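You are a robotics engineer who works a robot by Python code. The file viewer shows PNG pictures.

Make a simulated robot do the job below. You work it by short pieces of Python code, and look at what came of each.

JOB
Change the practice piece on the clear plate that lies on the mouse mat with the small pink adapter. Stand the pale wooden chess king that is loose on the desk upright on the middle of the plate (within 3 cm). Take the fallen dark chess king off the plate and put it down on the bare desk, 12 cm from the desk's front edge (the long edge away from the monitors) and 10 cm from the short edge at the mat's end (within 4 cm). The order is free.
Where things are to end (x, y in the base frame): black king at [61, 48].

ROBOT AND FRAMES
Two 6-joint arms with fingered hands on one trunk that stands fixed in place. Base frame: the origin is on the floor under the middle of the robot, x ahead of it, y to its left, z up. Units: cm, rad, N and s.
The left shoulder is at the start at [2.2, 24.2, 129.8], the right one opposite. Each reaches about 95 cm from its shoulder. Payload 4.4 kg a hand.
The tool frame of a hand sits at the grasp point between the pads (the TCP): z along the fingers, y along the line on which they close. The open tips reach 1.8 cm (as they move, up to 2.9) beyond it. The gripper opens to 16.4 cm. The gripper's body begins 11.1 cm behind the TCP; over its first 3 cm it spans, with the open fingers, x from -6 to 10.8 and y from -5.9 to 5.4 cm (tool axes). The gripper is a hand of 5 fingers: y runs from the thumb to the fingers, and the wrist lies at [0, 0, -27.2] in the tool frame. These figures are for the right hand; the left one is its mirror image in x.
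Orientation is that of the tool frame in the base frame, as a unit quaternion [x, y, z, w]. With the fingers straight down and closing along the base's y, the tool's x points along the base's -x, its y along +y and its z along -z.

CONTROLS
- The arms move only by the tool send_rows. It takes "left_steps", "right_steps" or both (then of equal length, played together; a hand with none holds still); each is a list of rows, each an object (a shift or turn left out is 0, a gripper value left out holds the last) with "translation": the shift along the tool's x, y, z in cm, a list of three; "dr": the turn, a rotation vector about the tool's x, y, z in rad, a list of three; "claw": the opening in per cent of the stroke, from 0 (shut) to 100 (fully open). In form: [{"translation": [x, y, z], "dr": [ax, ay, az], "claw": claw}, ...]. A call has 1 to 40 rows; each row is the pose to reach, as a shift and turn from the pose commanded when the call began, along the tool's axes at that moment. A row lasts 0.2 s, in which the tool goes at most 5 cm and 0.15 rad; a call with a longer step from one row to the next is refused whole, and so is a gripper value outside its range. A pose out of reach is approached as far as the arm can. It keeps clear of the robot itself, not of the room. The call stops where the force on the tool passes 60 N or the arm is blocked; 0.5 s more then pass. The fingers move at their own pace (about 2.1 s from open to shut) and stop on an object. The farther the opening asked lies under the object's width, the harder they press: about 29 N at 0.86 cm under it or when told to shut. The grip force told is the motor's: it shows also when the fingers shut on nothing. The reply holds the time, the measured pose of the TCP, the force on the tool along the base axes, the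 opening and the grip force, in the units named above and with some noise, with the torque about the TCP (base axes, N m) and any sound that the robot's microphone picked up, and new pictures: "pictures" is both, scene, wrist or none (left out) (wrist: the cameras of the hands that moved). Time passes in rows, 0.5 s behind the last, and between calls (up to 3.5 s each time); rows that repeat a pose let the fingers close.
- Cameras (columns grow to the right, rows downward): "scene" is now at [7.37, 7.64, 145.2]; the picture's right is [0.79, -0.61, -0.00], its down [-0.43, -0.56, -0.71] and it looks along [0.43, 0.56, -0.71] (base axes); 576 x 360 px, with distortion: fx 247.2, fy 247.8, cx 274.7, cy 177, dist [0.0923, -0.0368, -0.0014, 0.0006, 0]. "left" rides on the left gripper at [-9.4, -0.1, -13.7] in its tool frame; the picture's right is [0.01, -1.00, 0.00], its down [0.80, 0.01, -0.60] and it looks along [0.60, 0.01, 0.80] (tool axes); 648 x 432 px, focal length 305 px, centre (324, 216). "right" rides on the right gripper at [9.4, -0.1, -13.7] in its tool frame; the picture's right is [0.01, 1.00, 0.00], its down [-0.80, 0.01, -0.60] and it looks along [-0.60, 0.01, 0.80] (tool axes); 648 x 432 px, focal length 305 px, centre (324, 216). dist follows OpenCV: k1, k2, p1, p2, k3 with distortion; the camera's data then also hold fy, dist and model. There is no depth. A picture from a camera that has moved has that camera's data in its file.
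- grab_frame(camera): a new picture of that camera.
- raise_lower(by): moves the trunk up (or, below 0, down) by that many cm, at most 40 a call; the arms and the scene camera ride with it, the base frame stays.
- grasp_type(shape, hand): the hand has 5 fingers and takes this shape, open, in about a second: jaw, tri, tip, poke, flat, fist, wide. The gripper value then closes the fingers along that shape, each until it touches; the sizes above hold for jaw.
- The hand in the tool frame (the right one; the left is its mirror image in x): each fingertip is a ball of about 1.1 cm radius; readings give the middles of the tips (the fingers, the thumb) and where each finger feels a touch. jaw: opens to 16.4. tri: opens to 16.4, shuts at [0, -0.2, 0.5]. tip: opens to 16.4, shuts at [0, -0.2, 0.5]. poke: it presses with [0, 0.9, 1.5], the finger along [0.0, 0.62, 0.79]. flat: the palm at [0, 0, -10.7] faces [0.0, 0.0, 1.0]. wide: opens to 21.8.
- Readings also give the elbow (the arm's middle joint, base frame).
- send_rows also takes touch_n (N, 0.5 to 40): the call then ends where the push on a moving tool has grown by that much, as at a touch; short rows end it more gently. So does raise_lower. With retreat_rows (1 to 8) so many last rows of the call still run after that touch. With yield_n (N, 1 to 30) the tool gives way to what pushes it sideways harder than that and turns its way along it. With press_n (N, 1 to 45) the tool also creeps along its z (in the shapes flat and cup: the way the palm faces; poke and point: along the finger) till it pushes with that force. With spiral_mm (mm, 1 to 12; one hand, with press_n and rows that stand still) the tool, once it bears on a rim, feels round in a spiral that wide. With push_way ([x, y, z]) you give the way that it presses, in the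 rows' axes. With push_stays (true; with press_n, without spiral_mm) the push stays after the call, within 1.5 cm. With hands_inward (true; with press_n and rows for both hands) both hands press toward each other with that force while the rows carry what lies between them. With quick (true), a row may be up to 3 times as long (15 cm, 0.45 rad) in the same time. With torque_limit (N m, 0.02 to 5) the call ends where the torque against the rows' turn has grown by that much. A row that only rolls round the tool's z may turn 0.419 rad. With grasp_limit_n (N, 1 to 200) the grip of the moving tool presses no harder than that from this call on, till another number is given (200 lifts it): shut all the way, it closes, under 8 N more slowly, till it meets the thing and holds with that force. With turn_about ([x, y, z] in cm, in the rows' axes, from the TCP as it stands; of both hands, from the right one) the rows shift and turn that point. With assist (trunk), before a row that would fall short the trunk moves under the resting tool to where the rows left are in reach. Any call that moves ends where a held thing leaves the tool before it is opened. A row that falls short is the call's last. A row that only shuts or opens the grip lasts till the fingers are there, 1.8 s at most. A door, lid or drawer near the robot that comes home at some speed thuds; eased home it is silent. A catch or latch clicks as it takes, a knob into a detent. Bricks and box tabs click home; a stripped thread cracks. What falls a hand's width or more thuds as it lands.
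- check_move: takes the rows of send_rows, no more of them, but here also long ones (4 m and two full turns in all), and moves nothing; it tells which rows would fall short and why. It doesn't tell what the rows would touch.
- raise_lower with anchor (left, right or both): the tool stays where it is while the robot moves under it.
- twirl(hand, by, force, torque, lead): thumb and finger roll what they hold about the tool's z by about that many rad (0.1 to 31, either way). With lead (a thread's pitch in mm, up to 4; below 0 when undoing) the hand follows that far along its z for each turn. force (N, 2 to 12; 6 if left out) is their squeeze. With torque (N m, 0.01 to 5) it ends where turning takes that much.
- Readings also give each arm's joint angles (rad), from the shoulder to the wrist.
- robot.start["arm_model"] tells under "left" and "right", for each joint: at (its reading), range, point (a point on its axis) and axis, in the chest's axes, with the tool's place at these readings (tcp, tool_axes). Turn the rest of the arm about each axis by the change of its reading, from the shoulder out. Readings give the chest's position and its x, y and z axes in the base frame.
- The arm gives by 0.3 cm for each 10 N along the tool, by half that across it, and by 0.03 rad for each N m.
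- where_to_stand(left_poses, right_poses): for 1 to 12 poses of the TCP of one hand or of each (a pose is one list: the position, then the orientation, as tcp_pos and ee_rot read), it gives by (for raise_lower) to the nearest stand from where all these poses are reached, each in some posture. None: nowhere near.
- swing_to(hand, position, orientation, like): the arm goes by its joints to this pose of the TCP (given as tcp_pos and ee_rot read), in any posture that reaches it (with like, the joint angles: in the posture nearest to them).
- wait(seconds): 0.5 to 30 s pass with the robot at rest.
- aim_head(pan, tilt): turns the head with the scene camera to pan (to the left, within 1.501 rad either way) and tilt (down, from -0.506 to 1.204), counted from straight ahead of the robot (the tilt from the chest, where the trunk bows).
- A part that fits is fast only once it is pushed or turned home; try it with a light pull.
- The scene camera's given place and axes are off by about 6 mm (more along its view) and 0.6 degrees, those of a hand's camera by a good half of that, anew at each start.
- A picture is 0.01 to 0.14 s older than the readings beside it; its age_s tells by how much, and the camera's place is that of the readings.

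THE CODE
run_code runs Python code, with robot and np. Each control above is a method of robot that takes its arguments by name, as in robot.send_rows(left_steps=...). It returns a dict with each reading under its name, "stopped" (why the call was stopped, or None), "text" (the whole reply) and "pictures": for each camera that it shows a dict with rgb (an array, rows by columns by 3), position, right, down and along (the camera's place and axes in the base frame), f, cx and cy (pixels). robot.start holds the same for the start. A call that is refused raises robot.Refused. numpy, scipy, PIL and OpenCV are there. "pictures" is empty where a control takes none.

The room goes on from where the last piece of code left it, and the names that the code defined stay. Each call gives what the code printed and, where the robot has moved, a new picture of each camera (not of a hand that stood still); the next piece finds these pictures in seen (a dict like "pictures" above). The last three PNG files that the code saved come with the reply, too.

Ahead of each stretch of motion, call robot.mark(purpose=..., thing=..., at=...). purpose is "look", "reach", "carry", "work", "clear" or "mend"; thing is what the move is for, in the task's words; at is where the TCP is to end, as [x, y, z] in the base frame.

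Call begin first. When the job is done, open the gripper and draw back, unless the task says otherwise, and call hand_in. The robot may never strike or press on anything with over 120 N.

Request:
begin()

```text
The code runs in /workdir/runs/start0.
t: 0.0
left_tcp_pos: [24.12, 86.85, 105.43]
left_ee_rot: [0.0, 1.0, -0.002, -0.002]
left_force: [0.3, 0.3, 0.4]
left_ft_torque: [0.0, -0.02, -0.01]
left_grip_width: 16.39
left_gripper_force: 0.1
left_shape: jaw
left_fingertips: [[-4.35, 9.31, 0.61], [-1.38, 9.36, 0.58], [1.35, 9.33, 0.59], [4.33, 9.31, 0.59], [-0.02, -9.65, 0.34]]
left_joint angles: [-0.096, 1.665, 0.0, 0.733, -1.431, 1.571, -2.431]
left_elbow: [4.62, 59.51, 132.63]
right_tcp_pos: [64.76, 1.53, 94.03]
right_ee_rot: [0.001, 1.0, -0.001, 0.0]
right_force: [0.1, -0.2, -0.6]
right_ft_torque: [-0.01, -0.03, -0.01]
right_grip_width: 16.37
right_gripper_force: 0.1
right_shape: jaw
right_fingertips: [[4.3, 9.26, 0.68], [1.35, 9.31, 0.61], [-1.47, 9.29, 0.68], [-4.32, 9.33, 0.63], [-0.08, -9.57, 0.4]]
right_joint angles: [1.161, -0.141, 0.0, 0.745, 0.105, -1.808, -1.138]
right_elbow: [34.65, -12.33, 116.85]
trunk travel left (down, up): [-55.0, 19.2]
chest position: [0.97, 0.73, 129.76]
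chest axes: [[0.9999, -0.0001, -0.0154], [0.0, 1.0, -0.0057], [0.0154, 0.0057, 0.9999]]
head pan, tilt: [0.916, 0.777]
at 0 s; pictures: scene, right, left
```

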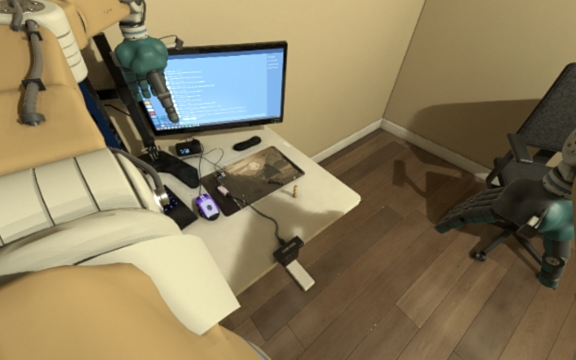

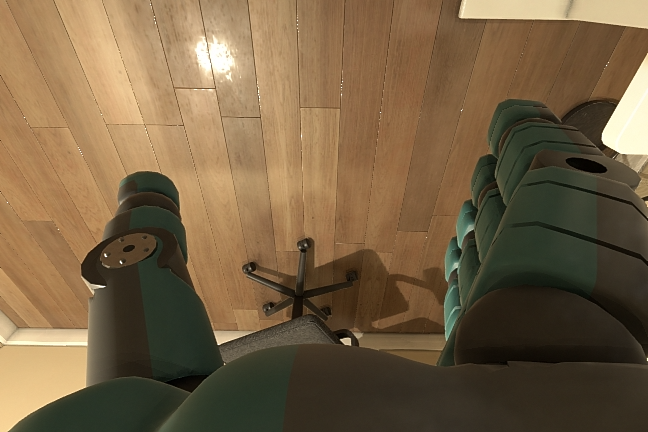

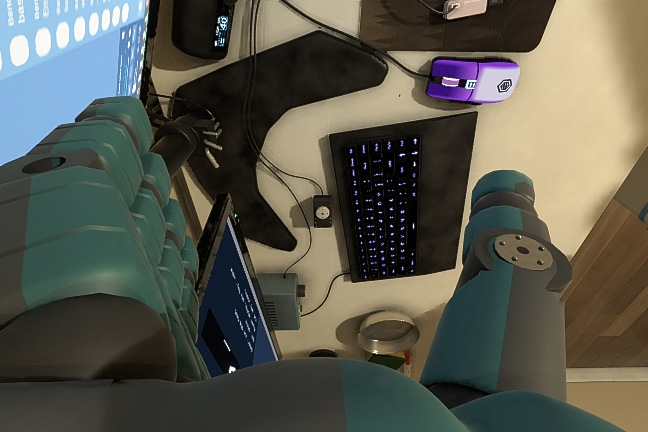

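```python
import numpy as np, cv2
from PIL import Image
S=robot.start
print(S.keys())
for k,v in S['pictures'].items():
    print(k,{a:(b if a!='rgb' else b.shape) for a,b in v.items()})
print(S['arm_model'])
p=S['pictures']['scene']
im=Image.fromarray(p['rgb'])
im.crop((170,110,380,300)).resize((1260,1140),Image.LANCZOS).save('a.png')
Image.fromarray(S['pictures']['left']['rgb']).resize((1296,864),Image.LANCZOS).save('b.png')
```

```text
dict_keys(['stopped', 'text', 't', 'left_tcp_pos', 'left_ee_rot', 'left_force', 'left_ft_torque', 'left_grip_width', 'left_gripper_force', 'left_shape', 'left_fingertips', 'left_joint angles', 'left_elbow', 'right_tcp_pos', 'right_ee_rot', 'right_force', 'right_ft_torque', 'right_grip_width', 'right_gripper_force', 'right_shape', 'right_fingertips', 'right_joint angles', 'right_elbow', 'trunk travel left (down, up)', 'chest position', 'chest axes', 'head pan, tilt', 'pictures', 'arm_model'])
scene {'position': array([  7.37,   7.64, 145.2 ]), 'right': array([ 0.7936, -0.6085, -0.0008]), 'down': array([-0.4302, -0.5601, -0.708 ]), 'along': array([ 0.4303,  0.5622, -0.7062]), 'f': 247.2, 'cx': 274.7, 'cy': 177.0, 'fy': 247.8, 'dist': array([ 0.0923, -0.0368, -0.0014,  0.0006,  0.    ]), 'model': 'radial', 'age_s': 0.037, 'rgb': (360, 576, 3)}
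right {'position': array([ 55.35,   1.48, 107.93]), 'right': array([-0.0092,  0.9999, -0.0031]), 'down': array([0.8009, 0.0092, 0.5987]), 'along': array([ 0.5987,  0.003 , -0.801 ]), 'f': 305.4, 'cx': 324.0, 'cy': 216.0, 'age_s': 0.03, 'rgb': (432, 648, 3)}
left {'position': array([ 33.58,  86.82, 118.96]), 'right': array([-0.012 , -0.9999,  0.0032]), 'down': array([-0.7989,  0.0115,  0.6013]), 'along': array([-0.6013,  0.0046, -0.799 ]), 'f': 305.4, 'cx': 324.0, 'cy': 216.0, 'age_s': 0.016, 'rgb': (432, 648, 3)}
{'left': {'at': [-0.09564, 1.66487, 0.0, 0.73356, -1.43082, 1.57027, -2.43142], 'range': [[-1.15192, 2.96706], [-0.40143, 2.56563], [0.0, 0.0], [0.03491, 2.51327], [-2.86234, 2.86234], [-2.00713, 2.00713], [-3.00197, 3.00197]], 'point': [[1.3, 16.3, 0.2], [1.09, 23.5, 0.25], [0.88, 34.05, 1.32], [3.45, 58.76, 3.54], [7.94, 68.67, 4.12], [22.4, 85.5, 4.5], [22.5, 85.54, -1.0]], 'axis': [[0.0017, -0.9536, -0.3009], [0.9959, 0.0288, -0.0857], [0.0, 0.0, 0.0], [-0.0882, 0.0983, -0.9912], [-0.6518, -0.7582, -0.0172], [-0.7582, 0.652, -0.0086], [-0.018, -0.0078, 0.9998]], 'slides': [False, False, False, False, False, False, False], 'tcp': [22.89, 85.71, -22.69], 'tool_axes': [[-0.9998, 0.0002, -0.018], [0.0, 1.0, 0.0078], [0.018, 0.0078, -0.9998]]}, 'right': {'at': [1.16064, -0.14172, 0.0, 0.74595, 0.10559, -1.80781, -1.1383], 'range': [[-1.15192, 2.96706], [-0.40143, 2.56563], [0.0, 0.0], [0.03491, 2.51327], [-2.86234, 2.86234], [-2.00713, 2.00713], [-3.00197, 3.00197]], 'point': [[1.3, -17.78, 0.01], [3.24, -24.61, 1.2], [12.06, -21.37, -3.73], [33.86, -13.01, -12.51], [43.88, -8.76, -12.8], [63.37, 0.22, -7.12], [63.48, 0.27, -12.62]], 'axis': [[-0.0015, -0.957, 0.2901], [-0.394, -0.266, -0.8797], [0.0, 0.0, 0.0], [0.3916, -0.9146, 0.1012], [0.8781, 0.4043, 0.2559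], [0.4184, -0.9083, -0.0006], [0.0195, 0.0097, -0.9998]], 'slides': [False, False, False, False, False, False, False], 'tcp': [63.9, 0.48, -34.32], 'tool_axes': [[-0.9998, 0.001, -0.0194], [0.0008, 1.0, 0.0097], [0.0195, 0.0097, -0.9998]]}}
at 0 s; pictures: a.png, b.png
```

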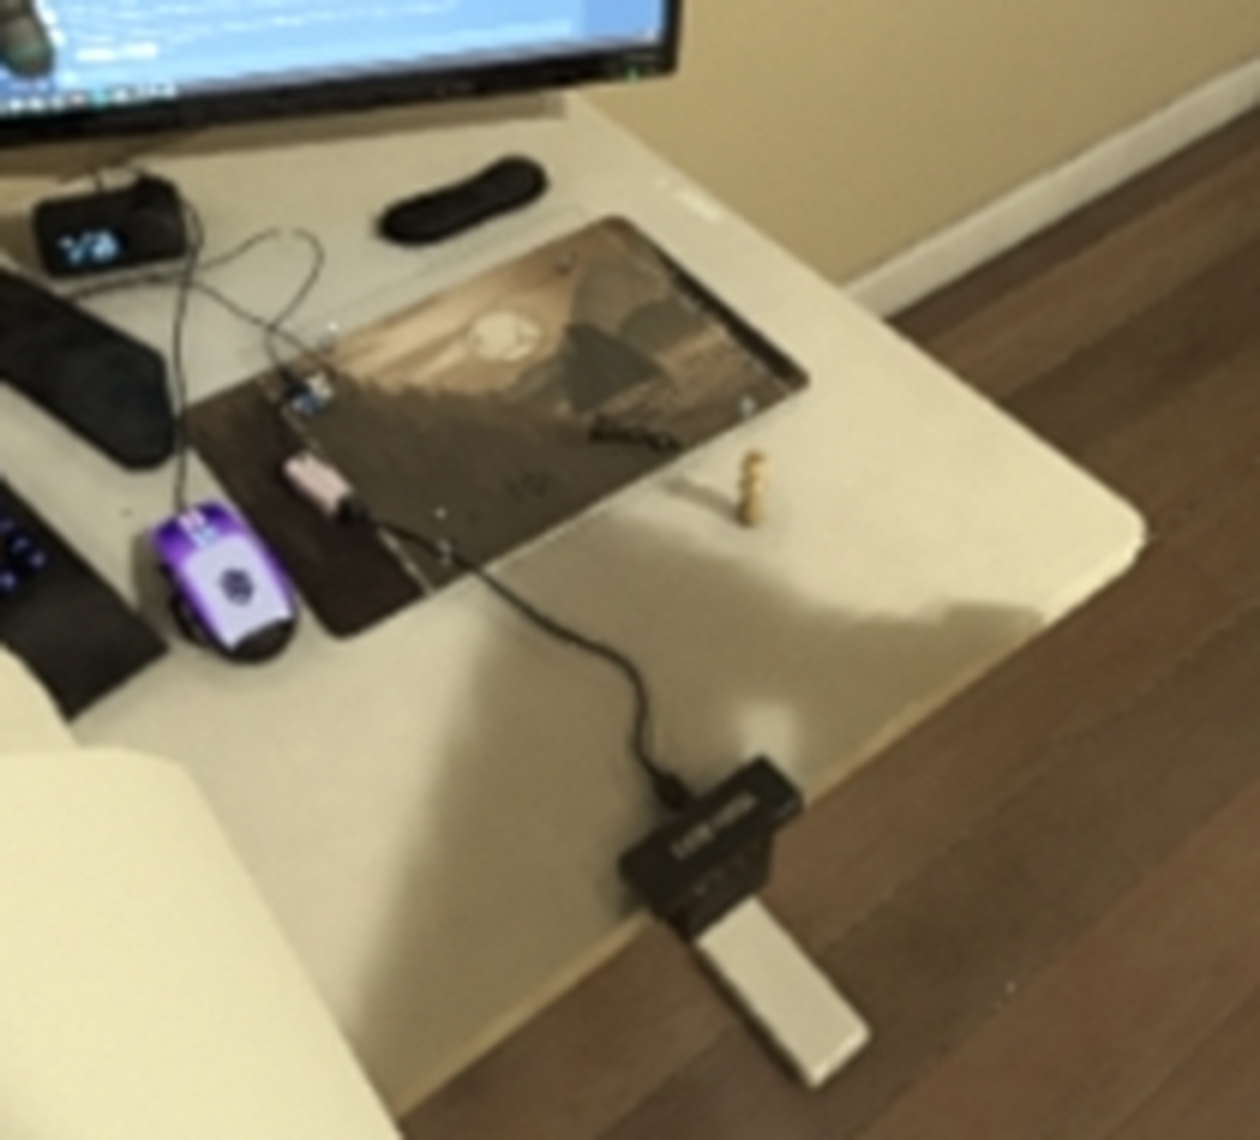

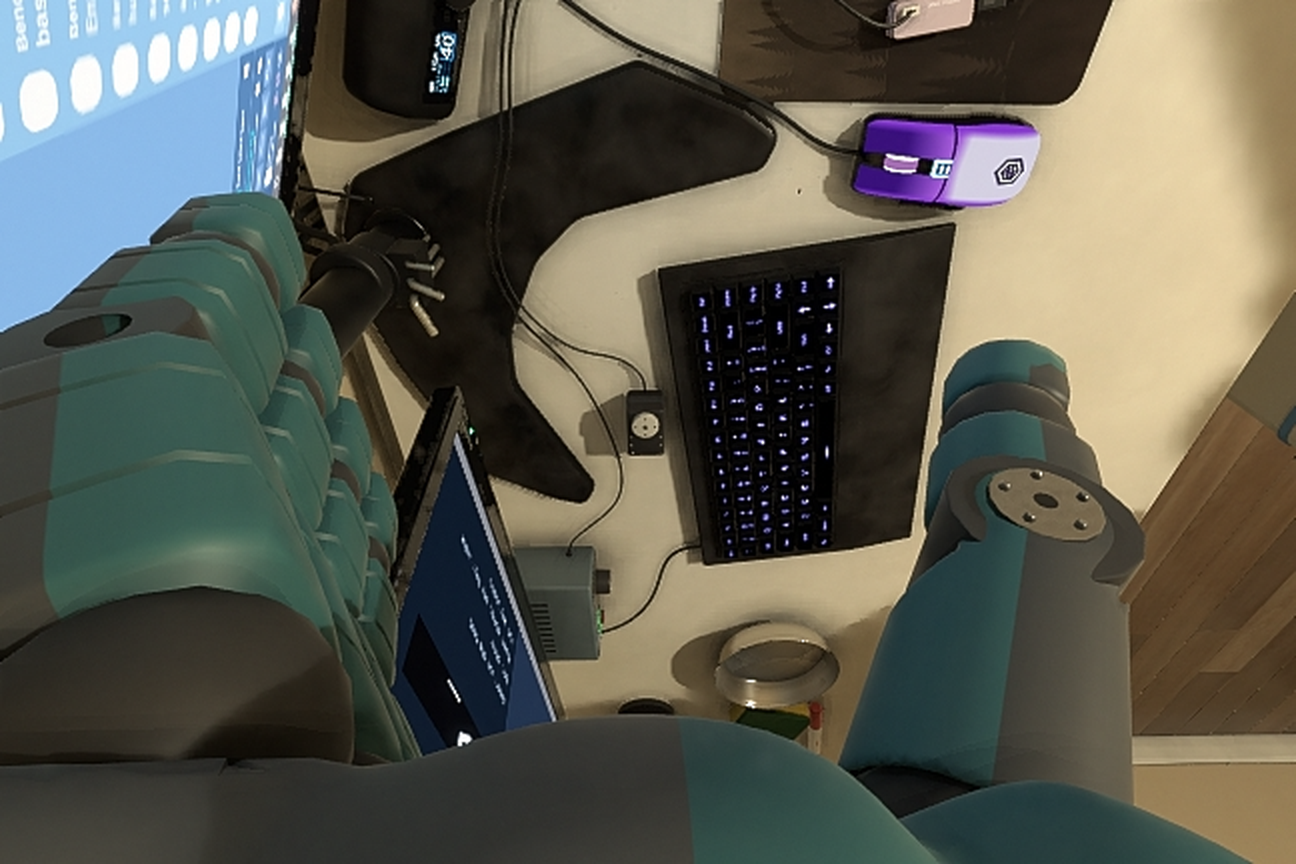

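```python
from scipy.spatial.transform import Rotation as Rot
def ray(p,u,v):
    fy=p.get('fy',p['f'])
    if 'dist' in p:
        K=np.array([[p['f'],0,p['cx']],[0,fy,p['cy']],[0,0,1]])
        x,y=cv2.undistortPoints(np.array([[[u,v]]],float),K,np.array(p['dist'],float))[0,0]
    else:
        x,y=(u-p['cx'])/p['f'],(v-p['cy'])/fy
    d=np.array(p['right'])*x+np.array(p['down'])*y+np.array(p['along'])
    return np.array(p['position'],float),d/np.linalg.norm(d)
def onz(p,u,v,z):
    o,d=ray(p,u,v); return o+d*(z-o[2])/d[2]
def proj(p,P):
    P=np.atleast_2d(np.array(P,float))-p['position']
    c=np.stack([P@p['right'],P@p['down'],P@p['along']],1)
    fy=p.get('fy',p['f'])
    K=np.array([[p['f'],0,p['cx']],[0,fy,p['cy']],[0,0,1]])
    uv,_=cv2.projectPoints(c,np.zeros(3),np.zeros(3),K,np.array(p.get('dist',np.zeros(5)),float))
    return uv[:,0]
def tri(rs):
    A=np.zeros((3,3));b=np.zeros(3)
    for o,d in rs:
        M=np.eye(3)-np.outer(d,d);A+=M;b+=M@o
    P=np.linalg.solve(A,b)
    return P,[np.linalg.norm(np.cross(P-o,d)) for o,d in rs]
def avg(cam,n=8):
    fs=[robot.grab_frame(camera=cam)['pictures'][cam] for _ in range(n)]
    p=dict(fs[-1]); p['rgb']=np.mean([f['rgb'].astype(float) for f in fs],0).round().astype(np.uint8)
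    for k in ['position','right','down','along']: p[k]=np.mean([f[k] for f in fs],0)
    return p
def crop(p,box,s,name,gain=1.0,gamma=1.0,grid=None):
    a=p['rgb'] if isinstance(p,dict) else p
    x0,y0,x1,y1=box
    c=a[y0:y1,x0:x1].astype(float)
    c=np.clip(255*(c*gain/255)**gamma,0,255).astype(np.uint8)
    c=cv2.resize(c,None,fx=s,fy=s,interpolation=cv2.INTER_CUBIC)
    if grid:
        for x in range((x0//grid+1)*grid,x1,grid):
            X=int((x-x0+.5)*s); cv2.line(c,(X,0),(X,10),(255,0,0),1); cv2.putText(c,str(x),(X-12,22),0,0.4,(255,0,0),1)
        for y in range((y0//grid+1)*grid,y1,grid):
            Y=int((y-y0+.5)*s); cv2.line(c,(0,Y),(10,Y),(255,0,0),1); cv2.putText(c,str(y),(12,Y+4),0,0.4,(255,0,0),1)
    Image.fromarray(c).save(name)
sc0=avg('scene',12); L0=avg('left',4)
print(sc0['position'],sc0['along'])
crop(sc0,(190,135,320,230),10,'a.png',gamma=0.75,grid=10)
crop(L0,(340,0,600,140),5,'b.png',gamma=0.75,grid=20)
```

```text
[  7.37   7.64 145.2 ] [ 0.4303  0.5622 -0.7062]
at 0 s; pictures: a.png, b.png
```

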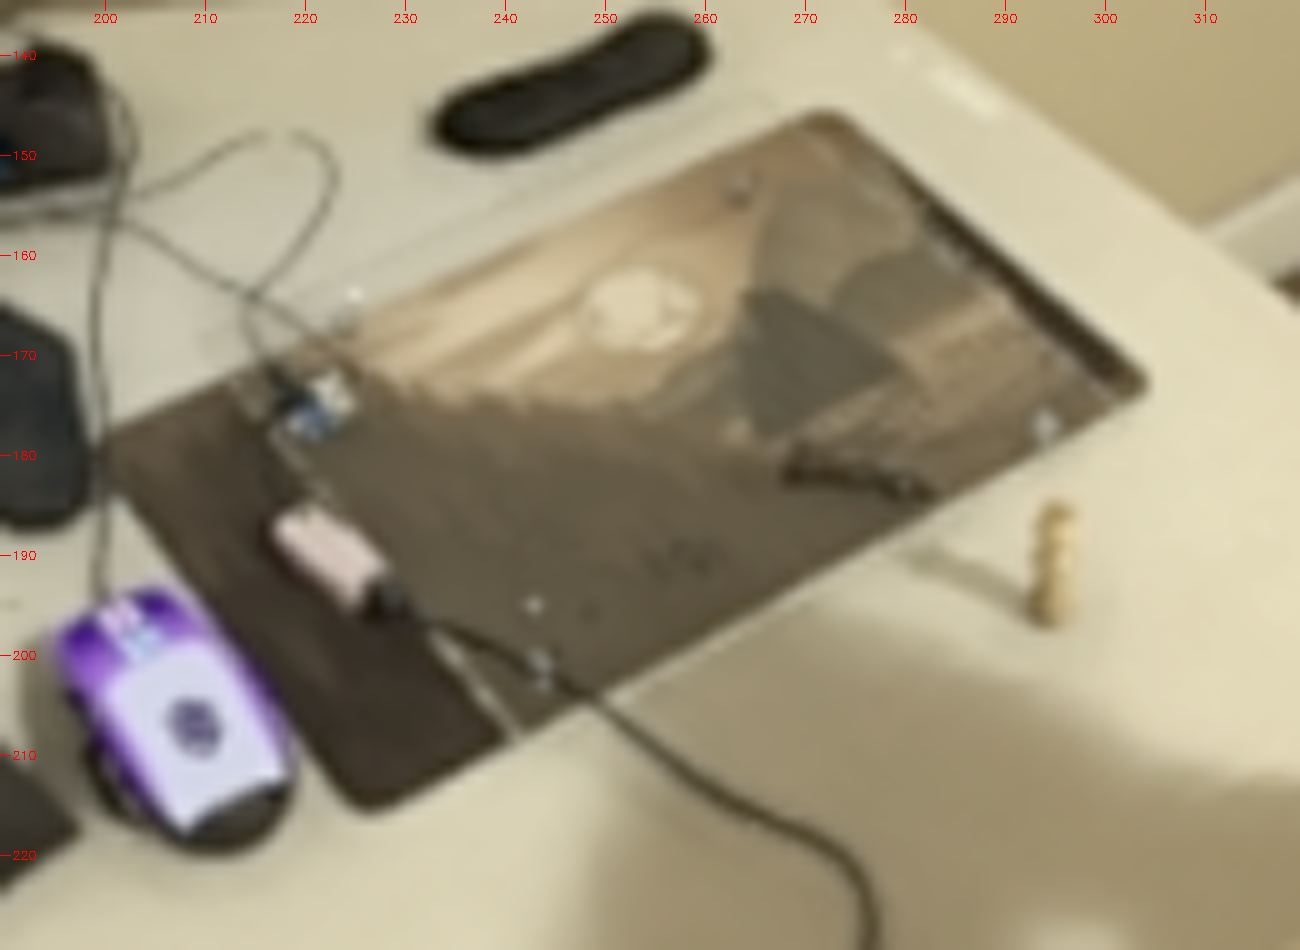

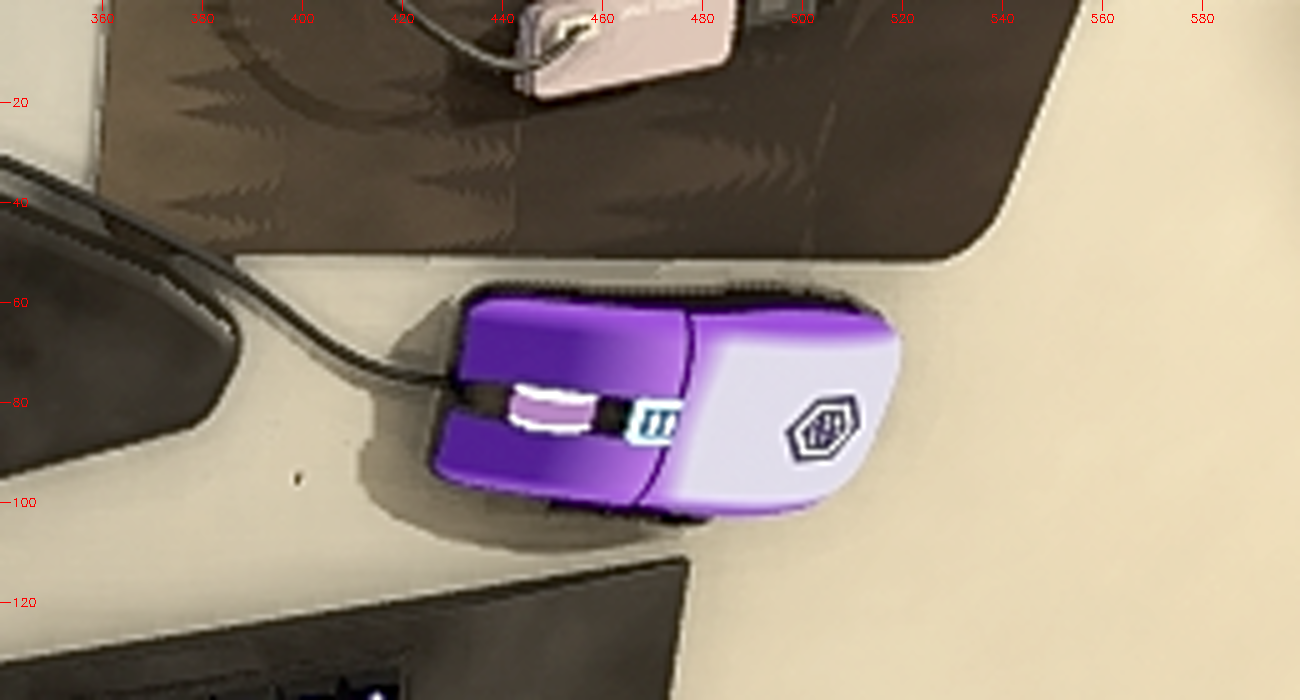

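```python
for n,a,b in [('logo',(208.9,207.2),(504,85.3)),('speck',(190.7,194.8),(399,95.2)),('matc',(225.5,215.6),(535,48.5)),('kb',(197.7,217.5),(477,111.5))]:
    print(n,*tri([ray(sc0,*a),ray(L0,*b)]))
crop(sc0,(200,110,380,300),6,'a.png',gamma=0.9,grid=10)
```

```text
logo [22.41859064 63.66058177 77.22215133] [np.float64(0.638079046794692), np.float64(0.6380790467946907)]
speck [20.41287242 76.22848093 73.54896487] [np.float64(0.5500201871009752), np.float64(0.5500201871009778)]
matc [26.06324368 59.42528181 74.03772989] [np.float64(0.7153586500755079), np.float64(0.7153586500755074)]
kb [17.99017204 64.55962376 73.98316759] [np.float64(0.6313792993695133), np.float64(0.6313792993695103)]
at 0 s; pictures: a.png
```

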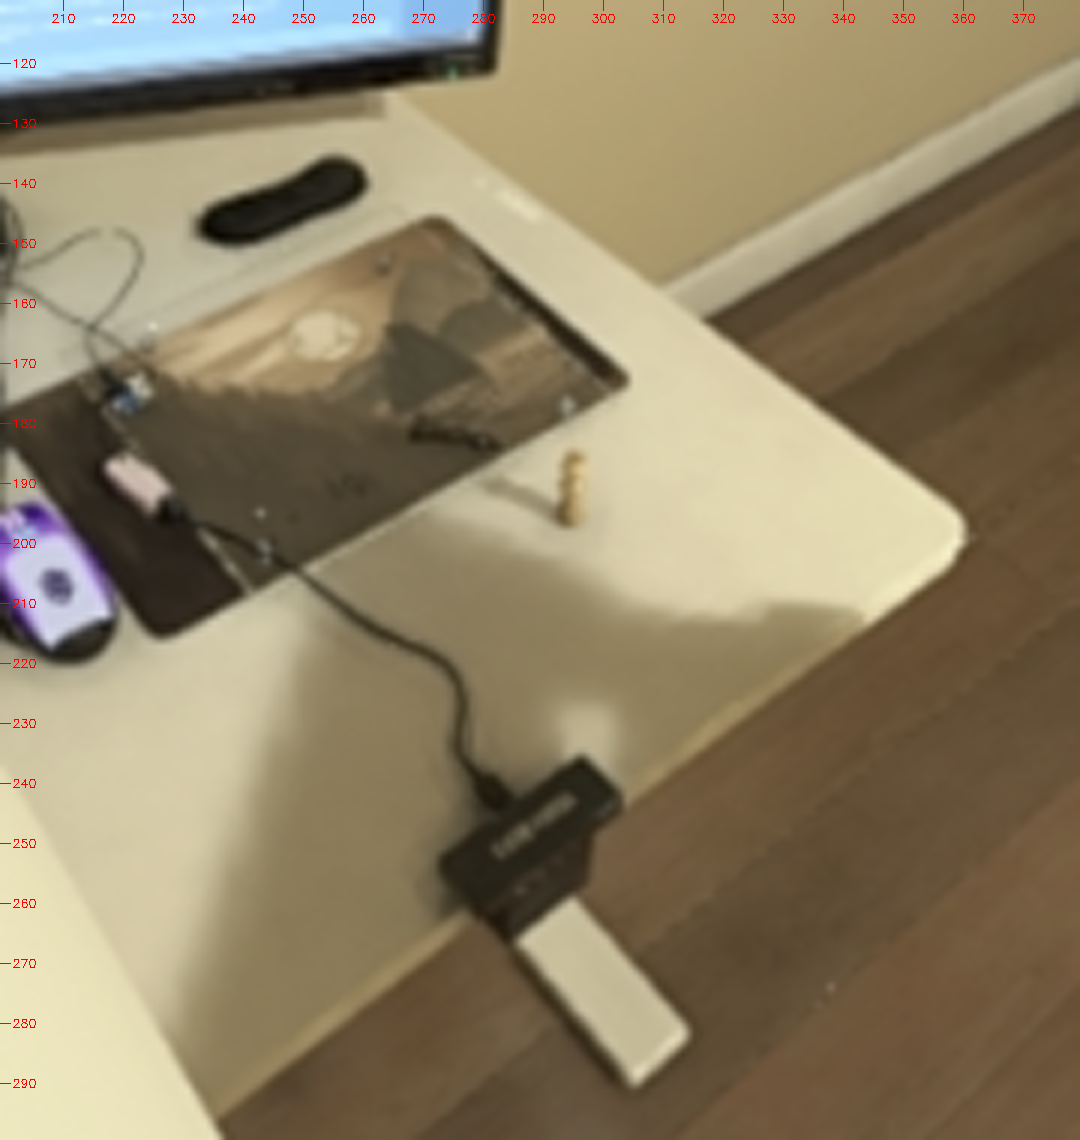

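```python
Z=73.8
pts={'wk base':(294.2,195.5),'bk base':(268.5,181.8),'bk top':(283,184),'mat c1':(225.5,215.6),'mat c2':(304.5,173),'mat c3':(272,145),'mat c4':(198.5,179),
'screw1':(243.5,201.5),'screw2':(294,177),'screw3':(263.4,153.5),'screw4':(224,166.5),'plate c1':(241.5,208.5),'plate l':(212,171),'plate far':(266,143.5),'plate r':(301,175),
'edge f1':(343,212.5),'edge f2':(305,240.5),'edge f3':(240,290.5),'edge s1':(357,194),'edge s2':(310,158),'edge s3':(265,125),'hub':(288,247),'pink':(222,190)}
for k,v in pts.items(): print(k,onz(sc0,*v,Z).round(1))
for h in [5,6,7,8]: print(h,proj(sc0,onz(sc0,294.2,195.5,Z)+[0,0,h]))
for k,v in {'mon br':(282,121.5),'mon tr':(288,41),'mon bl':(155,137)}.items():
    for z in (85,90,120,125): print(k,z,onz(sc0,*v,z).round(1))
```

```text
wk base [50.7 52.1 73.8]
bk base [47.2 63.8 73.8]
bk top [51.1 59.3 73.8]
mat c1 [25.4 59.8 73.8]
mat c2 [62.1 58.8 73.8]
mat c3 [62.8 82.1 73.8]
mat c4 [25.8 82.3 73.8]
screw1 [33.9 61.3 73.8]
screw2 [57.1 59.7 73.8]
screw3 [55.9 79.5 73.8]
screw4 [37.6 82.6 73.8]
plate c1 [31.5 59.  73.8]
plate l [32.3 83.2 73.8]
plate far [61.2 84.7 73.8]
plate r [60.2 58.8 73.8]
edge f1 [59.3 35.6 73.8]
edge f2 [41.  35.5 73.8]
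edge f3 [16.2 35.1 73.8]
edge s1 [70.1 38.3 73.8]
edge s2 [70.4 64.4 73.8]
edge s3 [69.9 97.5 73.8]
hub [35.1 37.  73.8]
pink [30.4 71.3 73.8]
5 [[294.93458944 186.51932456]]
6 [[295.09107139 184.6394609 ]]
7 [[295.2502688  182.72988689]]
8 [[295.41225794 180.78982843]]
mon br 85 [67.7 81.1 85. ]
mon br 90 [62.7 75.  90. ]
mon br 120 [ 32.6  38.4 120. ]
mon br 125 [ 27.6  32.3 125. ]
mon tr 85 [136.4 160.2  85. ]
mon tr 90 [125.7 147.5  90. ]
mon tr 120 [ 61.4  71.5 120. ]
mon tr 125 [ 50.7  58.8 125. ]
mon bl 85 [ 19.7 102.8  85. ]
mon bl 90 [18.7 94.9 90. ]
mon bl 120 [ 12.5  47.5 120. ]
mon bl 125 [ 11.5  39.6 125. ]
at 0 s; pictures: none, as the robot has not moved
```

```python
from scipy.optimize import least_squares
AM=S['arm_model']['left']
def fk(q,st=None):
    st=st or S
    C=np.array(st['chest axes']).T; c0=np.array(st['chest position'])
    R=np.eye(3);t=np.zeros(3);P=[]
    for i in range(7):
        p=np.array(AM['point'][i]);a=np.array(AM['axis'][i])
        P.append(R@p+t)
        if i==2: continue
        Ri=Rot.from_rotvec(a/np.linalg.norm(a)*(q[i]-AM['at'][i])).as_matrix()
        t=R@(p-Ri@p)+t; R=R@Ri
    tcp=R@np.array(AM['tcp'])+t; T=R@np.array(AM['tool_axes']).T
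    return C@tcp+c0, C@T, np.array([C@p+c0 for p in P])
print(fk(AM['at']))
def ik(pos,R,q0,st=None):
    idx=[0,1,3,4,5,6]; lo=np.array(AM['range'])[idx,0];hi=np.array(AM['range'])[idx,1]
    def f(x):
        q=np.zeros(7);q[idx]=x;p,T,_=fk(q,st)
        return np.r_[p-pos,30*Rot.from_matrix(T@R.T).as_rotvec()]
    r=least_squares(f,np.clip(np.array(q0)[idx],lo+1e-3,hi-1e-3),bounds=(lo,hi))
    q=np.zeros(7);q[idx]=r.x
    return q,np.linalg.norm(r.fun)
R0=np.diag([-1.,1,-1])
def Rz(d): return Rot.from_euler('z',d,degrees=True).as_matrix()
def quat(R): return list(Rot.from_matrix(R).as_quat())
for dz in (0,-8,-15):
  st={'chest axes':S['chest axes'],'chest position':np.array(S['chest position'])+[0,0,dz]}
  for n,p,yaw in [('above',(46,64,92),-49),('bk',(48.5,61,76.5),-49),('bk put',(61,48,76),-49),('wk',(50.7,52.1,79),-49),('wk put',(46,71.5,79.7),-49)]:
    q,e=ik(np.array(p),Rz(yaw)@R0,AM['at'],st)
    print(dz,n,q.round(2),round(e,2),fk(q,st)[2][[3,5]].round(0).tolist())
poses=[list(p)+quat(Rz(-49)@R0) for p in [(46,64,92),(48.5,61,76.5),(61,48,76),(50.7,52.1,79),(46,71.5,79.7)]]
print(robot.where_to_stand(left_poses=poses)['text'])
```

```text
(array([ 23.508285,  86.308378, 106.231216]), array([[-9.99977220e-01,  1.20120000e-04,  2.60128000e-03],
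       [ 1.97380000e-04,  1.00004446e+00,  2.09934000e-03],
       [-2.60242000e-03,  2.09922000e-03, -1.00002168e+00]]), array([[  2.27295 ,  17.03101 , 129.84705 ],
       [  2.063741,  24.231316, 129.859239],
       [  1.87024 ,  34.787436, 130.872231],
       [  4.474171,  59.509833, 132.911584],
       [  8.972654,  69.42269 , 133.365893],
       [ 23.43706 ,  86.25341 , 133.42724 ],
       [ 23.45235 ,  86.26205 , 127.926022]]))
0 above [ 0.37  1.08  0.    1.2  -2.13  1.73 -2.64] 0.0 [[15.0, 54.0, 116.0], [46.0, 64.0, 119.0]]
0 bk [ 0.43  0.79  0.    0.89 -2.4   1.48 -2.77] 0.0 [[19.0, 48.0, 109.0], [49.0, 61.0, 104.0]]
0 bk put [ 0.84  0.53  0.    0.44 -2.68  1.36 -2.71] 0.0 [[31.0, 38.0, 113.0], [61.0, 48.0, 103.0]]
0 wk [ 0.4   0.7   0.    1.17 -2.48  1.64 -2.56] 0.0 [[19.0, 46.0, 106.0], [51.0, 52.0, 106.0]]
0 wk put [ 0.52  0.93  0.    0.6  -2.32  1.41 -3.  ] 0.9 [[20.0, 51.0, 114.0], [45.0, 71.0, 107.0]]
-8 above [ 0.43  1.19  0.    1.26 -2.03  1.84 -2.59] 0.0 [[15.0, 56.0, 112.0], [46.0, 64.0, 119.0]]
-8 bk [ 0.41  0.9   0.    1.1  -2.3   1.64 -2.67] 0.0 [[17.0, 51.0, 103.0], [49.0, 61.0, 104.0]]
-8 bk put [ 0.76  0.59  0.    0.81 -2.63  1.64 -2.61] 0.0 [[29.0, 40.0, 104.0], [61.0, 48.0, 103.0]]
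-8 wk [ 0.42  0.8   0.    1.33 -2.37  1.8  -2.48] 0.0 [[19.0, 48.0, 101.0], [51.0, 52.0, 106.0]]
-8 wk put [ 0.52  1.03  0.    0.75 -2.25  1.58 -2.95] 0.0 [[19.0, 53.0, 109.0], [46.0, 72.0, 107.0]]
-15 above [ 0.52  1.26  0.    1.26 -1.98  1.95 -2.58] 0.0 [[16.0, 57.0, 108.0], [46.0, 64.0, 119.0]]
-15 bk [ 0.43  1.    0.    1.21 -2.21  1.76 -2.61] 0.0 [[17.0, 53.0, 99.0], [49.0, 61.0, 104.0]]
-15 bk put [ 0.78  0.65  0.    0.96 -2.59  1.8  -2.56] 0.0 [[29.0, 42.0, 98.0], [61.0, 48.0, 103.0]]
-15 wk [ 0.48  0.89  0.    1.41 -2.27  1.91 -2.41] 0.0 [[19.0, 50.0, 97.0], [51.0, 52.0, 106.0]]
-15 wk put [ 0.53  1.12  0.    0.87 -2.19  1.71 -2.89] 0.0 [[18.0, 55.0, 104.0], [46.0, 72.0, 107.0]]
by: -20.0
at 0 s; pictures: scene
```

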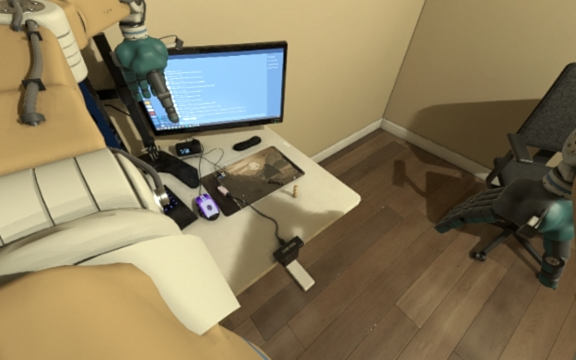

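```python
from scipy.spatial.transform import Slerp
from scipy.interpolate import CubicSpline, PchipInterpolator
cmd={'p':np.array(S['left_tcp_pos'],float),'R':Rot.from_quat(S['left_ee_rot']).as_matrix()}
def row(p,R,claw=None):
    r={'translation':[float(x) for x in cmd['R'].T@(np.array(p)-cmd['p'])],'dr':[float(x) for x in Rot.from_matrix(cmd['R'].T@R).as_rotvec()]}
    if claw is not None: r['claw']=float(claw)
    return r
def Rt(yaw,tilt=0): return Rz(yaw)@R0@Rot.from_euler('x',tilt,degrees=True).as_matrix()
seq=[((48.5,61,90),-49),((48.5,61,76),-49),((49,60,86),-49),((61,48,84),-40),((61,48,75),-40),((61,48,84),-40),((50.7,52.1,85),-25),((50.7,52.1,78.5),-25),((50.7,52.1,84),-25),((46,71.5,84),-20),((46,71.5,79),-20),((44,68,95),-20)]
r=robot.check_move(left_steps=[row(p,Rt(y)) for p,y in seq])
print(r['text'])
for p,y in seq:
    q,e=ik(np.array(p)+[-.6,-.5,.8],Rt(y),AM['at']); print(p,y,q.round(2),round(e,2))
```

```text
every row is in reach
left fingertips at the last pose, as now bent (base frame): [[51.0, 75.0, 94.7], [48.2, 76.0, 94.7], [45.6, 76.9, 94.7], [42.9, 77.9, 94.7], [40.4, 58.6, 94.9]]
(48.5, 61, 90) -49 [ 0.4   1.    0.    1.24 -2.2   1.76 -2.59] 0.0
(48.5, 61, 76) -49 [ 0.4   0.8   0.    0.95 -2.39  1.5  -2.74] 0.0
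(49, 60, 86) -49 [ 0.39  0.92  0.    1.2  -2.27  1.7  -2.61] 0.0
(61, 48, 84) -40 [ 0.73  0.6   0.    0.89 -2.62  1.68 -2.43] 0.0
(61, 48, 75) -40 [ 0.78  0.52  0.    0.55 -2.68  1.4  -2.52] 0.0
(61, 48, 84) -40 [ 0.73  0.6   0.    0.89 -2.62  1.68 -2.43] 0.0
(50.7, 52.1, 85) -25 [ 0.4   0.79  0.    1.35 -2.38  1.78 -2.05] 0.0
(50.7, 52.1, 78.5) -25 [ 0.38  0.7   0.    1.22 -2.47  1.65 -2.12] 0.0
(50.7, 52.1, 84) -25 [ 0.39  0.77  0.    1.33 -2.39  1.76 -2.06] 0.0
(46, 71.5, 84) -20 [ 0.49  1.    0.    0.75 -2.26  1.53 -2.45] 0.0
(46, 71.5, 79) -20 [ 0.54  0.93  0.    0.56 -2.32  1.41 -2.53] 0.0
(44, 68, 95) -20 [ 0.32  1.21  0.    1.2  -2.    1.73 -2.17] 0.0
at 0 s; pictures: scene
```

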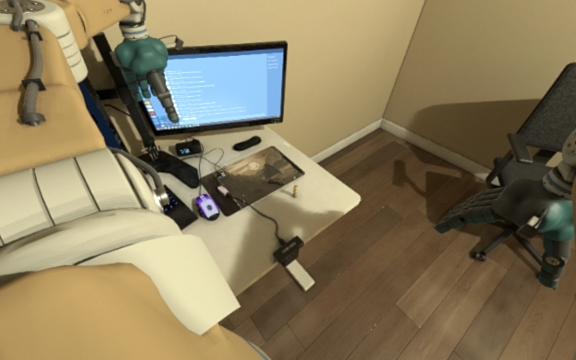

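```python
state={'claw':100.0}
def brief(r):
    for k in ['t','stopped','left_tcp_pos','left_ee_rot','left_force','left_ft_torque','left_grip_width','left_gripper_force','left_fingertips','left_joint angles','left_elbow','chest position']:
        print(k,r.get(k))
    for l in r['text'].split('\n'):
        if 'touch' in l or 'sound' in l or 'heard' in l: print('>>',l)
def plan(way,R1,claw=None,n=None,vmax=3.2,rot_span=(0,1),claw_span=(0,1)):
    P=np.array([cmd['p']]+[np.array(w,float) for w in way])
    d=np.r_[0,np.cumsum(np.linalg.norm(np.diff(P,axis=0),axis=1))]
    f=PchipInterpolator(d,P) if len(P)>2 else (lambda s:P[0]+np.outer(s,(P[1]-P[0]))/max(d[-1],1e-9))
    ang=np.linalg.norm(Rot.from_matrix(cmd['R'].T@R1).as_rotvec())
    n=n or int(max(3,np.ceil(1.57*d[-1]/vmax),np.ceil(1.57*ang/0.12/(rot_span[1]-rot_span[0]))))
    s=(1-np.cos(np.pi*np.arange(1,n+1)/n))/2
    pp=f(s*d[-1]); sl=Slerp([0,1],Rot.from_matrix([cmd['R'],R1]))
    out=[]
    for i in range(n):
        a=np.clip((s[i]-rot_span[0])/(rot_span[1]-rot_span[0]),0,1)
        c=None
        if claw is not None:
            b=np.clip(((i+1)/n-claw_span[0])/(claw_span[1]-claw_span[0]),0,1); c=state['claw']+(claw-state['claw'])*b
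        out.append((pp[i],sl(a).as_matrix(),c))
    return out
def run(steps,**kw):
    r=robot.send_rows(left_steps=[row(*s) for s in steps],**kw)
    if r['stopped'] is None:
        cmd['p']=np.array(steps[-1][0],float); cmd['R']=steps[-1][1]
    else:
        cmd['p']=np.array(r['left_tcp_pos'],float); cmd['R']=Rot.from_quat(r['left_ee_rot']).as_matrix()
    cs=[s[2] for s in steps if s[2] is not None]
    if cs: state['claw']=cs[-1]
    state['r']=r
    return r
robot.mark(purpose='reach',thing='fallen dark chess king',at=[48.5,61,90])
r=robot.grasp_type(shape='tip',hand='left'); print(r['text'])
r=run(plan([(48.5,61,90)],Rt(-49),claw=60,vmax=4))
print(r['text'])
L1=avg('left',4); sc1=avg('scene',6)
crop(L1,(0,0,648,432),2,'a.png',gamma=0.8,grid=40)
```

```text
t: 0.9
left_tcp_pos: [24.01, 86.85, 105.4]
left_ee_rot: [0.0, 1.0, -0.004, -0.002]
left_force: [-0.3, 1.7, -0.2]
left_ft_torque: [0.0, 0.01, 0.02]
left_grip_width: 16.39
left_gripper_force: 0.0
left_shape: tip
left_fingertips: [[-4.35, 9.31, 0.61], [-1.38, 9.36, 0.58], [1.35, 9.33, 0.59], [4.33, 9.31, 0.59], [-0.02, -9.65, 0.34]]
left_joint angles: [-0.087, 1.662, 0.0, 0.731, -1.438, 1.576, -2.431]
left_elbow: [4.41, 59.44, 133.07]
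right_tcp_pos: [64.76, 1.51, 94.04]
right_ee_rot: [0.001, 1.0, -0.002, 0.0]
right_force: [-0.1, 0.1, -0.1]
right_ft_torque: [0.02, -0.01, 0.02]
right_grip_width: 16.37
right_gripper_force: 0.0
right_shape: jaw
right_fingertips: [[4.3, 9.26, 0.68], [1.35, 9.31, 0.61], [-1.47, 9.29, 0.68], [-4.32, 9.33, 0.63], [-0.08, -9.57, 0.4]]
right_joint angles: [1.162, -0.141, 0.0, 0.742, 0.106, -1.808, -1.138]
right_elbow: [34.54, -12.23, 117.03]
trunk travel left (down, up): [-55.0, 19.2]
chest position: [0.98, 0.72, 129.76]
chest axes: [[0.9999, -0.0001, -0.0154], [0.0, 1.0, -0.0056], [0.0154, 0.0056, 0.9999]]
head pan, tilt: [0.916, 0.777]
t: 5.3
left_tcp_pos: [48.33, 60.78, 90.14]
left_ee_rot: [0.414, 0.91, 0.005, 0.0]
left_force: [0.9, -0.9, 0.2]
left_ft_torque: [0.01, 0.0, 0.0]
left_grip_width: 9.82
left_gripper_force: 0.1
left_shape: tip
left_fingertips: [[-4.31, 6.05, 0.66], [-1.44, 5.98, 0.67], [1.45, 6.03, 0.72], [4.29, 5.99, 0.7], [-0.05, -6.32, 0.24]]
left_joint angles: [0.377, 1.004, 0.0, 1.281, -2.196, 1.747, -2.562]
left_elbow: [15.68, 53.21, 113.75]
right_tcp_pos: [64.78, 1.52, 94.04]
right_ee_rot: [0.001, 1.0, -0.002, -0.001]
right_force: [0.0, 0.2, -0.3]
right_ft_torque: [0.01, -0.03, -0.02]
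right_grip_width: 16.37
right_gripper_force: 0.0
right_shape: jaw
right_fingertips: [[4.3, 9.26, 0.68], [1.35, 9.31, 0.61], [-1.47, 9.29, 0.68], [-4.32, 9.33, 0.63], [-0.08, -9.57, 0.4]]
right_joint angles: [1.159, -0.145, 0.0, 0.752, 0.101, -1.813, -1.136]
right_elbow: [34.1, -12.41, 116.78]
left joints allow a turn about the tool's z of: [0.349, -5.585]
trunk travel left (down, up): [-55.0, 19.2]
chest position: [1.1, 0.68, 129.72]
chest axes: [[0.9999, -0.0001, -0.0168], [0.0, 1.0, -0.0043], [0.0168, 0.0043, 0.9998]]
head pan, tilt: [0.916, 0.777]
at 5 s; pictures: scene, left, a.png
```

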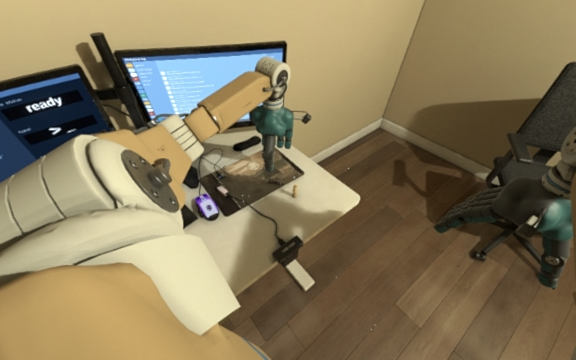

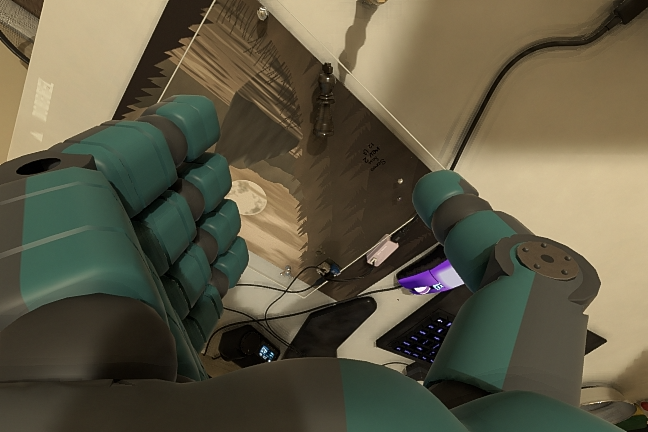

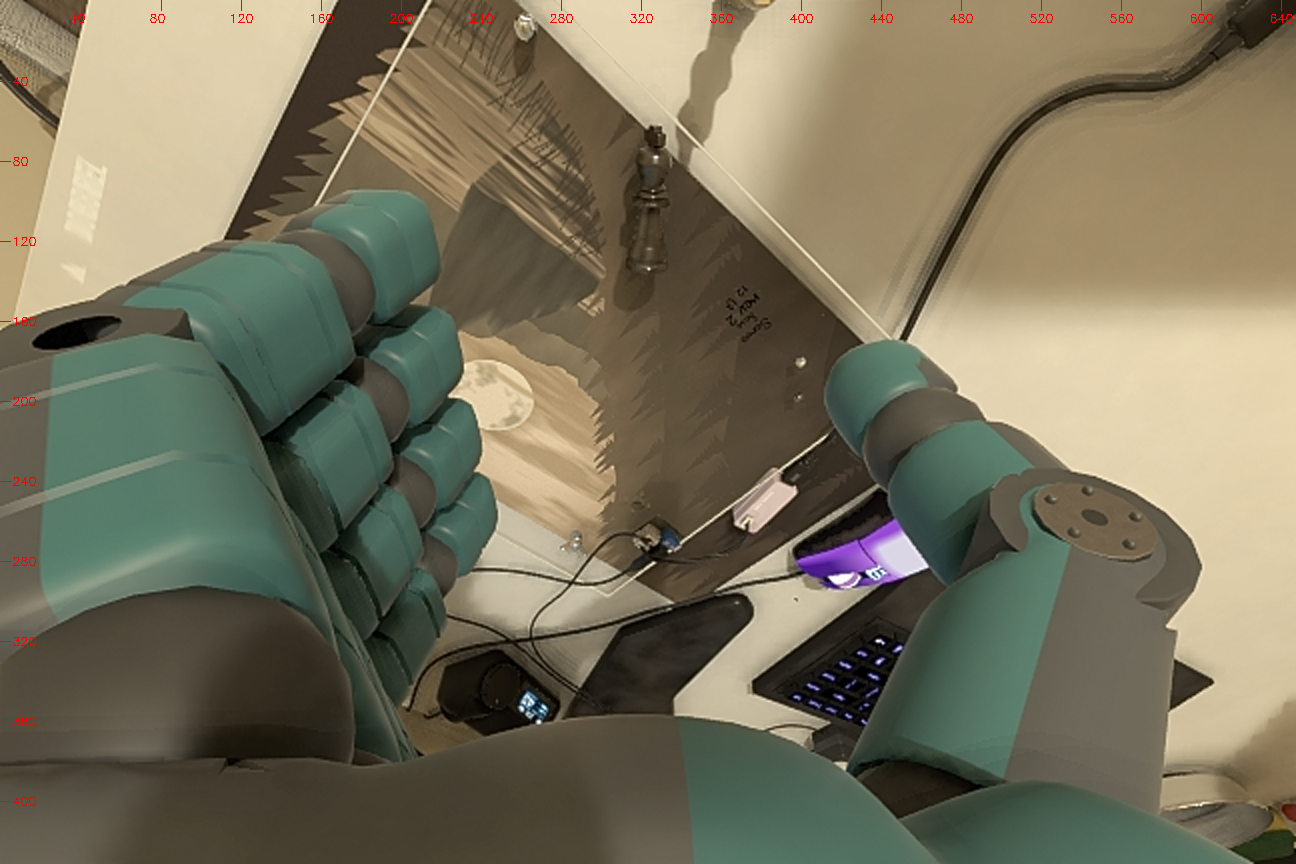

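```python
L1=avg('left',5); sc1=avg('scene',8)
print({k:L1[k] for k in ['position','right','down','along']})
crop(L1,(240,0,420,170),7,'a.png',gamma=0.6,grid=10)
crop(L1,(260,160,460,320),6,'b.png',gamma=0.7,grid=10)
crop(sc1,(200,135,320,220),10,'c.png',gamma=0.75,grid=10)
```

```text
{'position': array([ 54.32,  53.28, 103.8 ]), 'right': array([-0.7616, -0.648 , -0.0081]), 'down': array([-0.5206,  0.6042,  0.6033]), 'along': array([-0.3861,  0.4636, -0.7975])}
at 5 s; pictures: a.png, b.png, c.png
```

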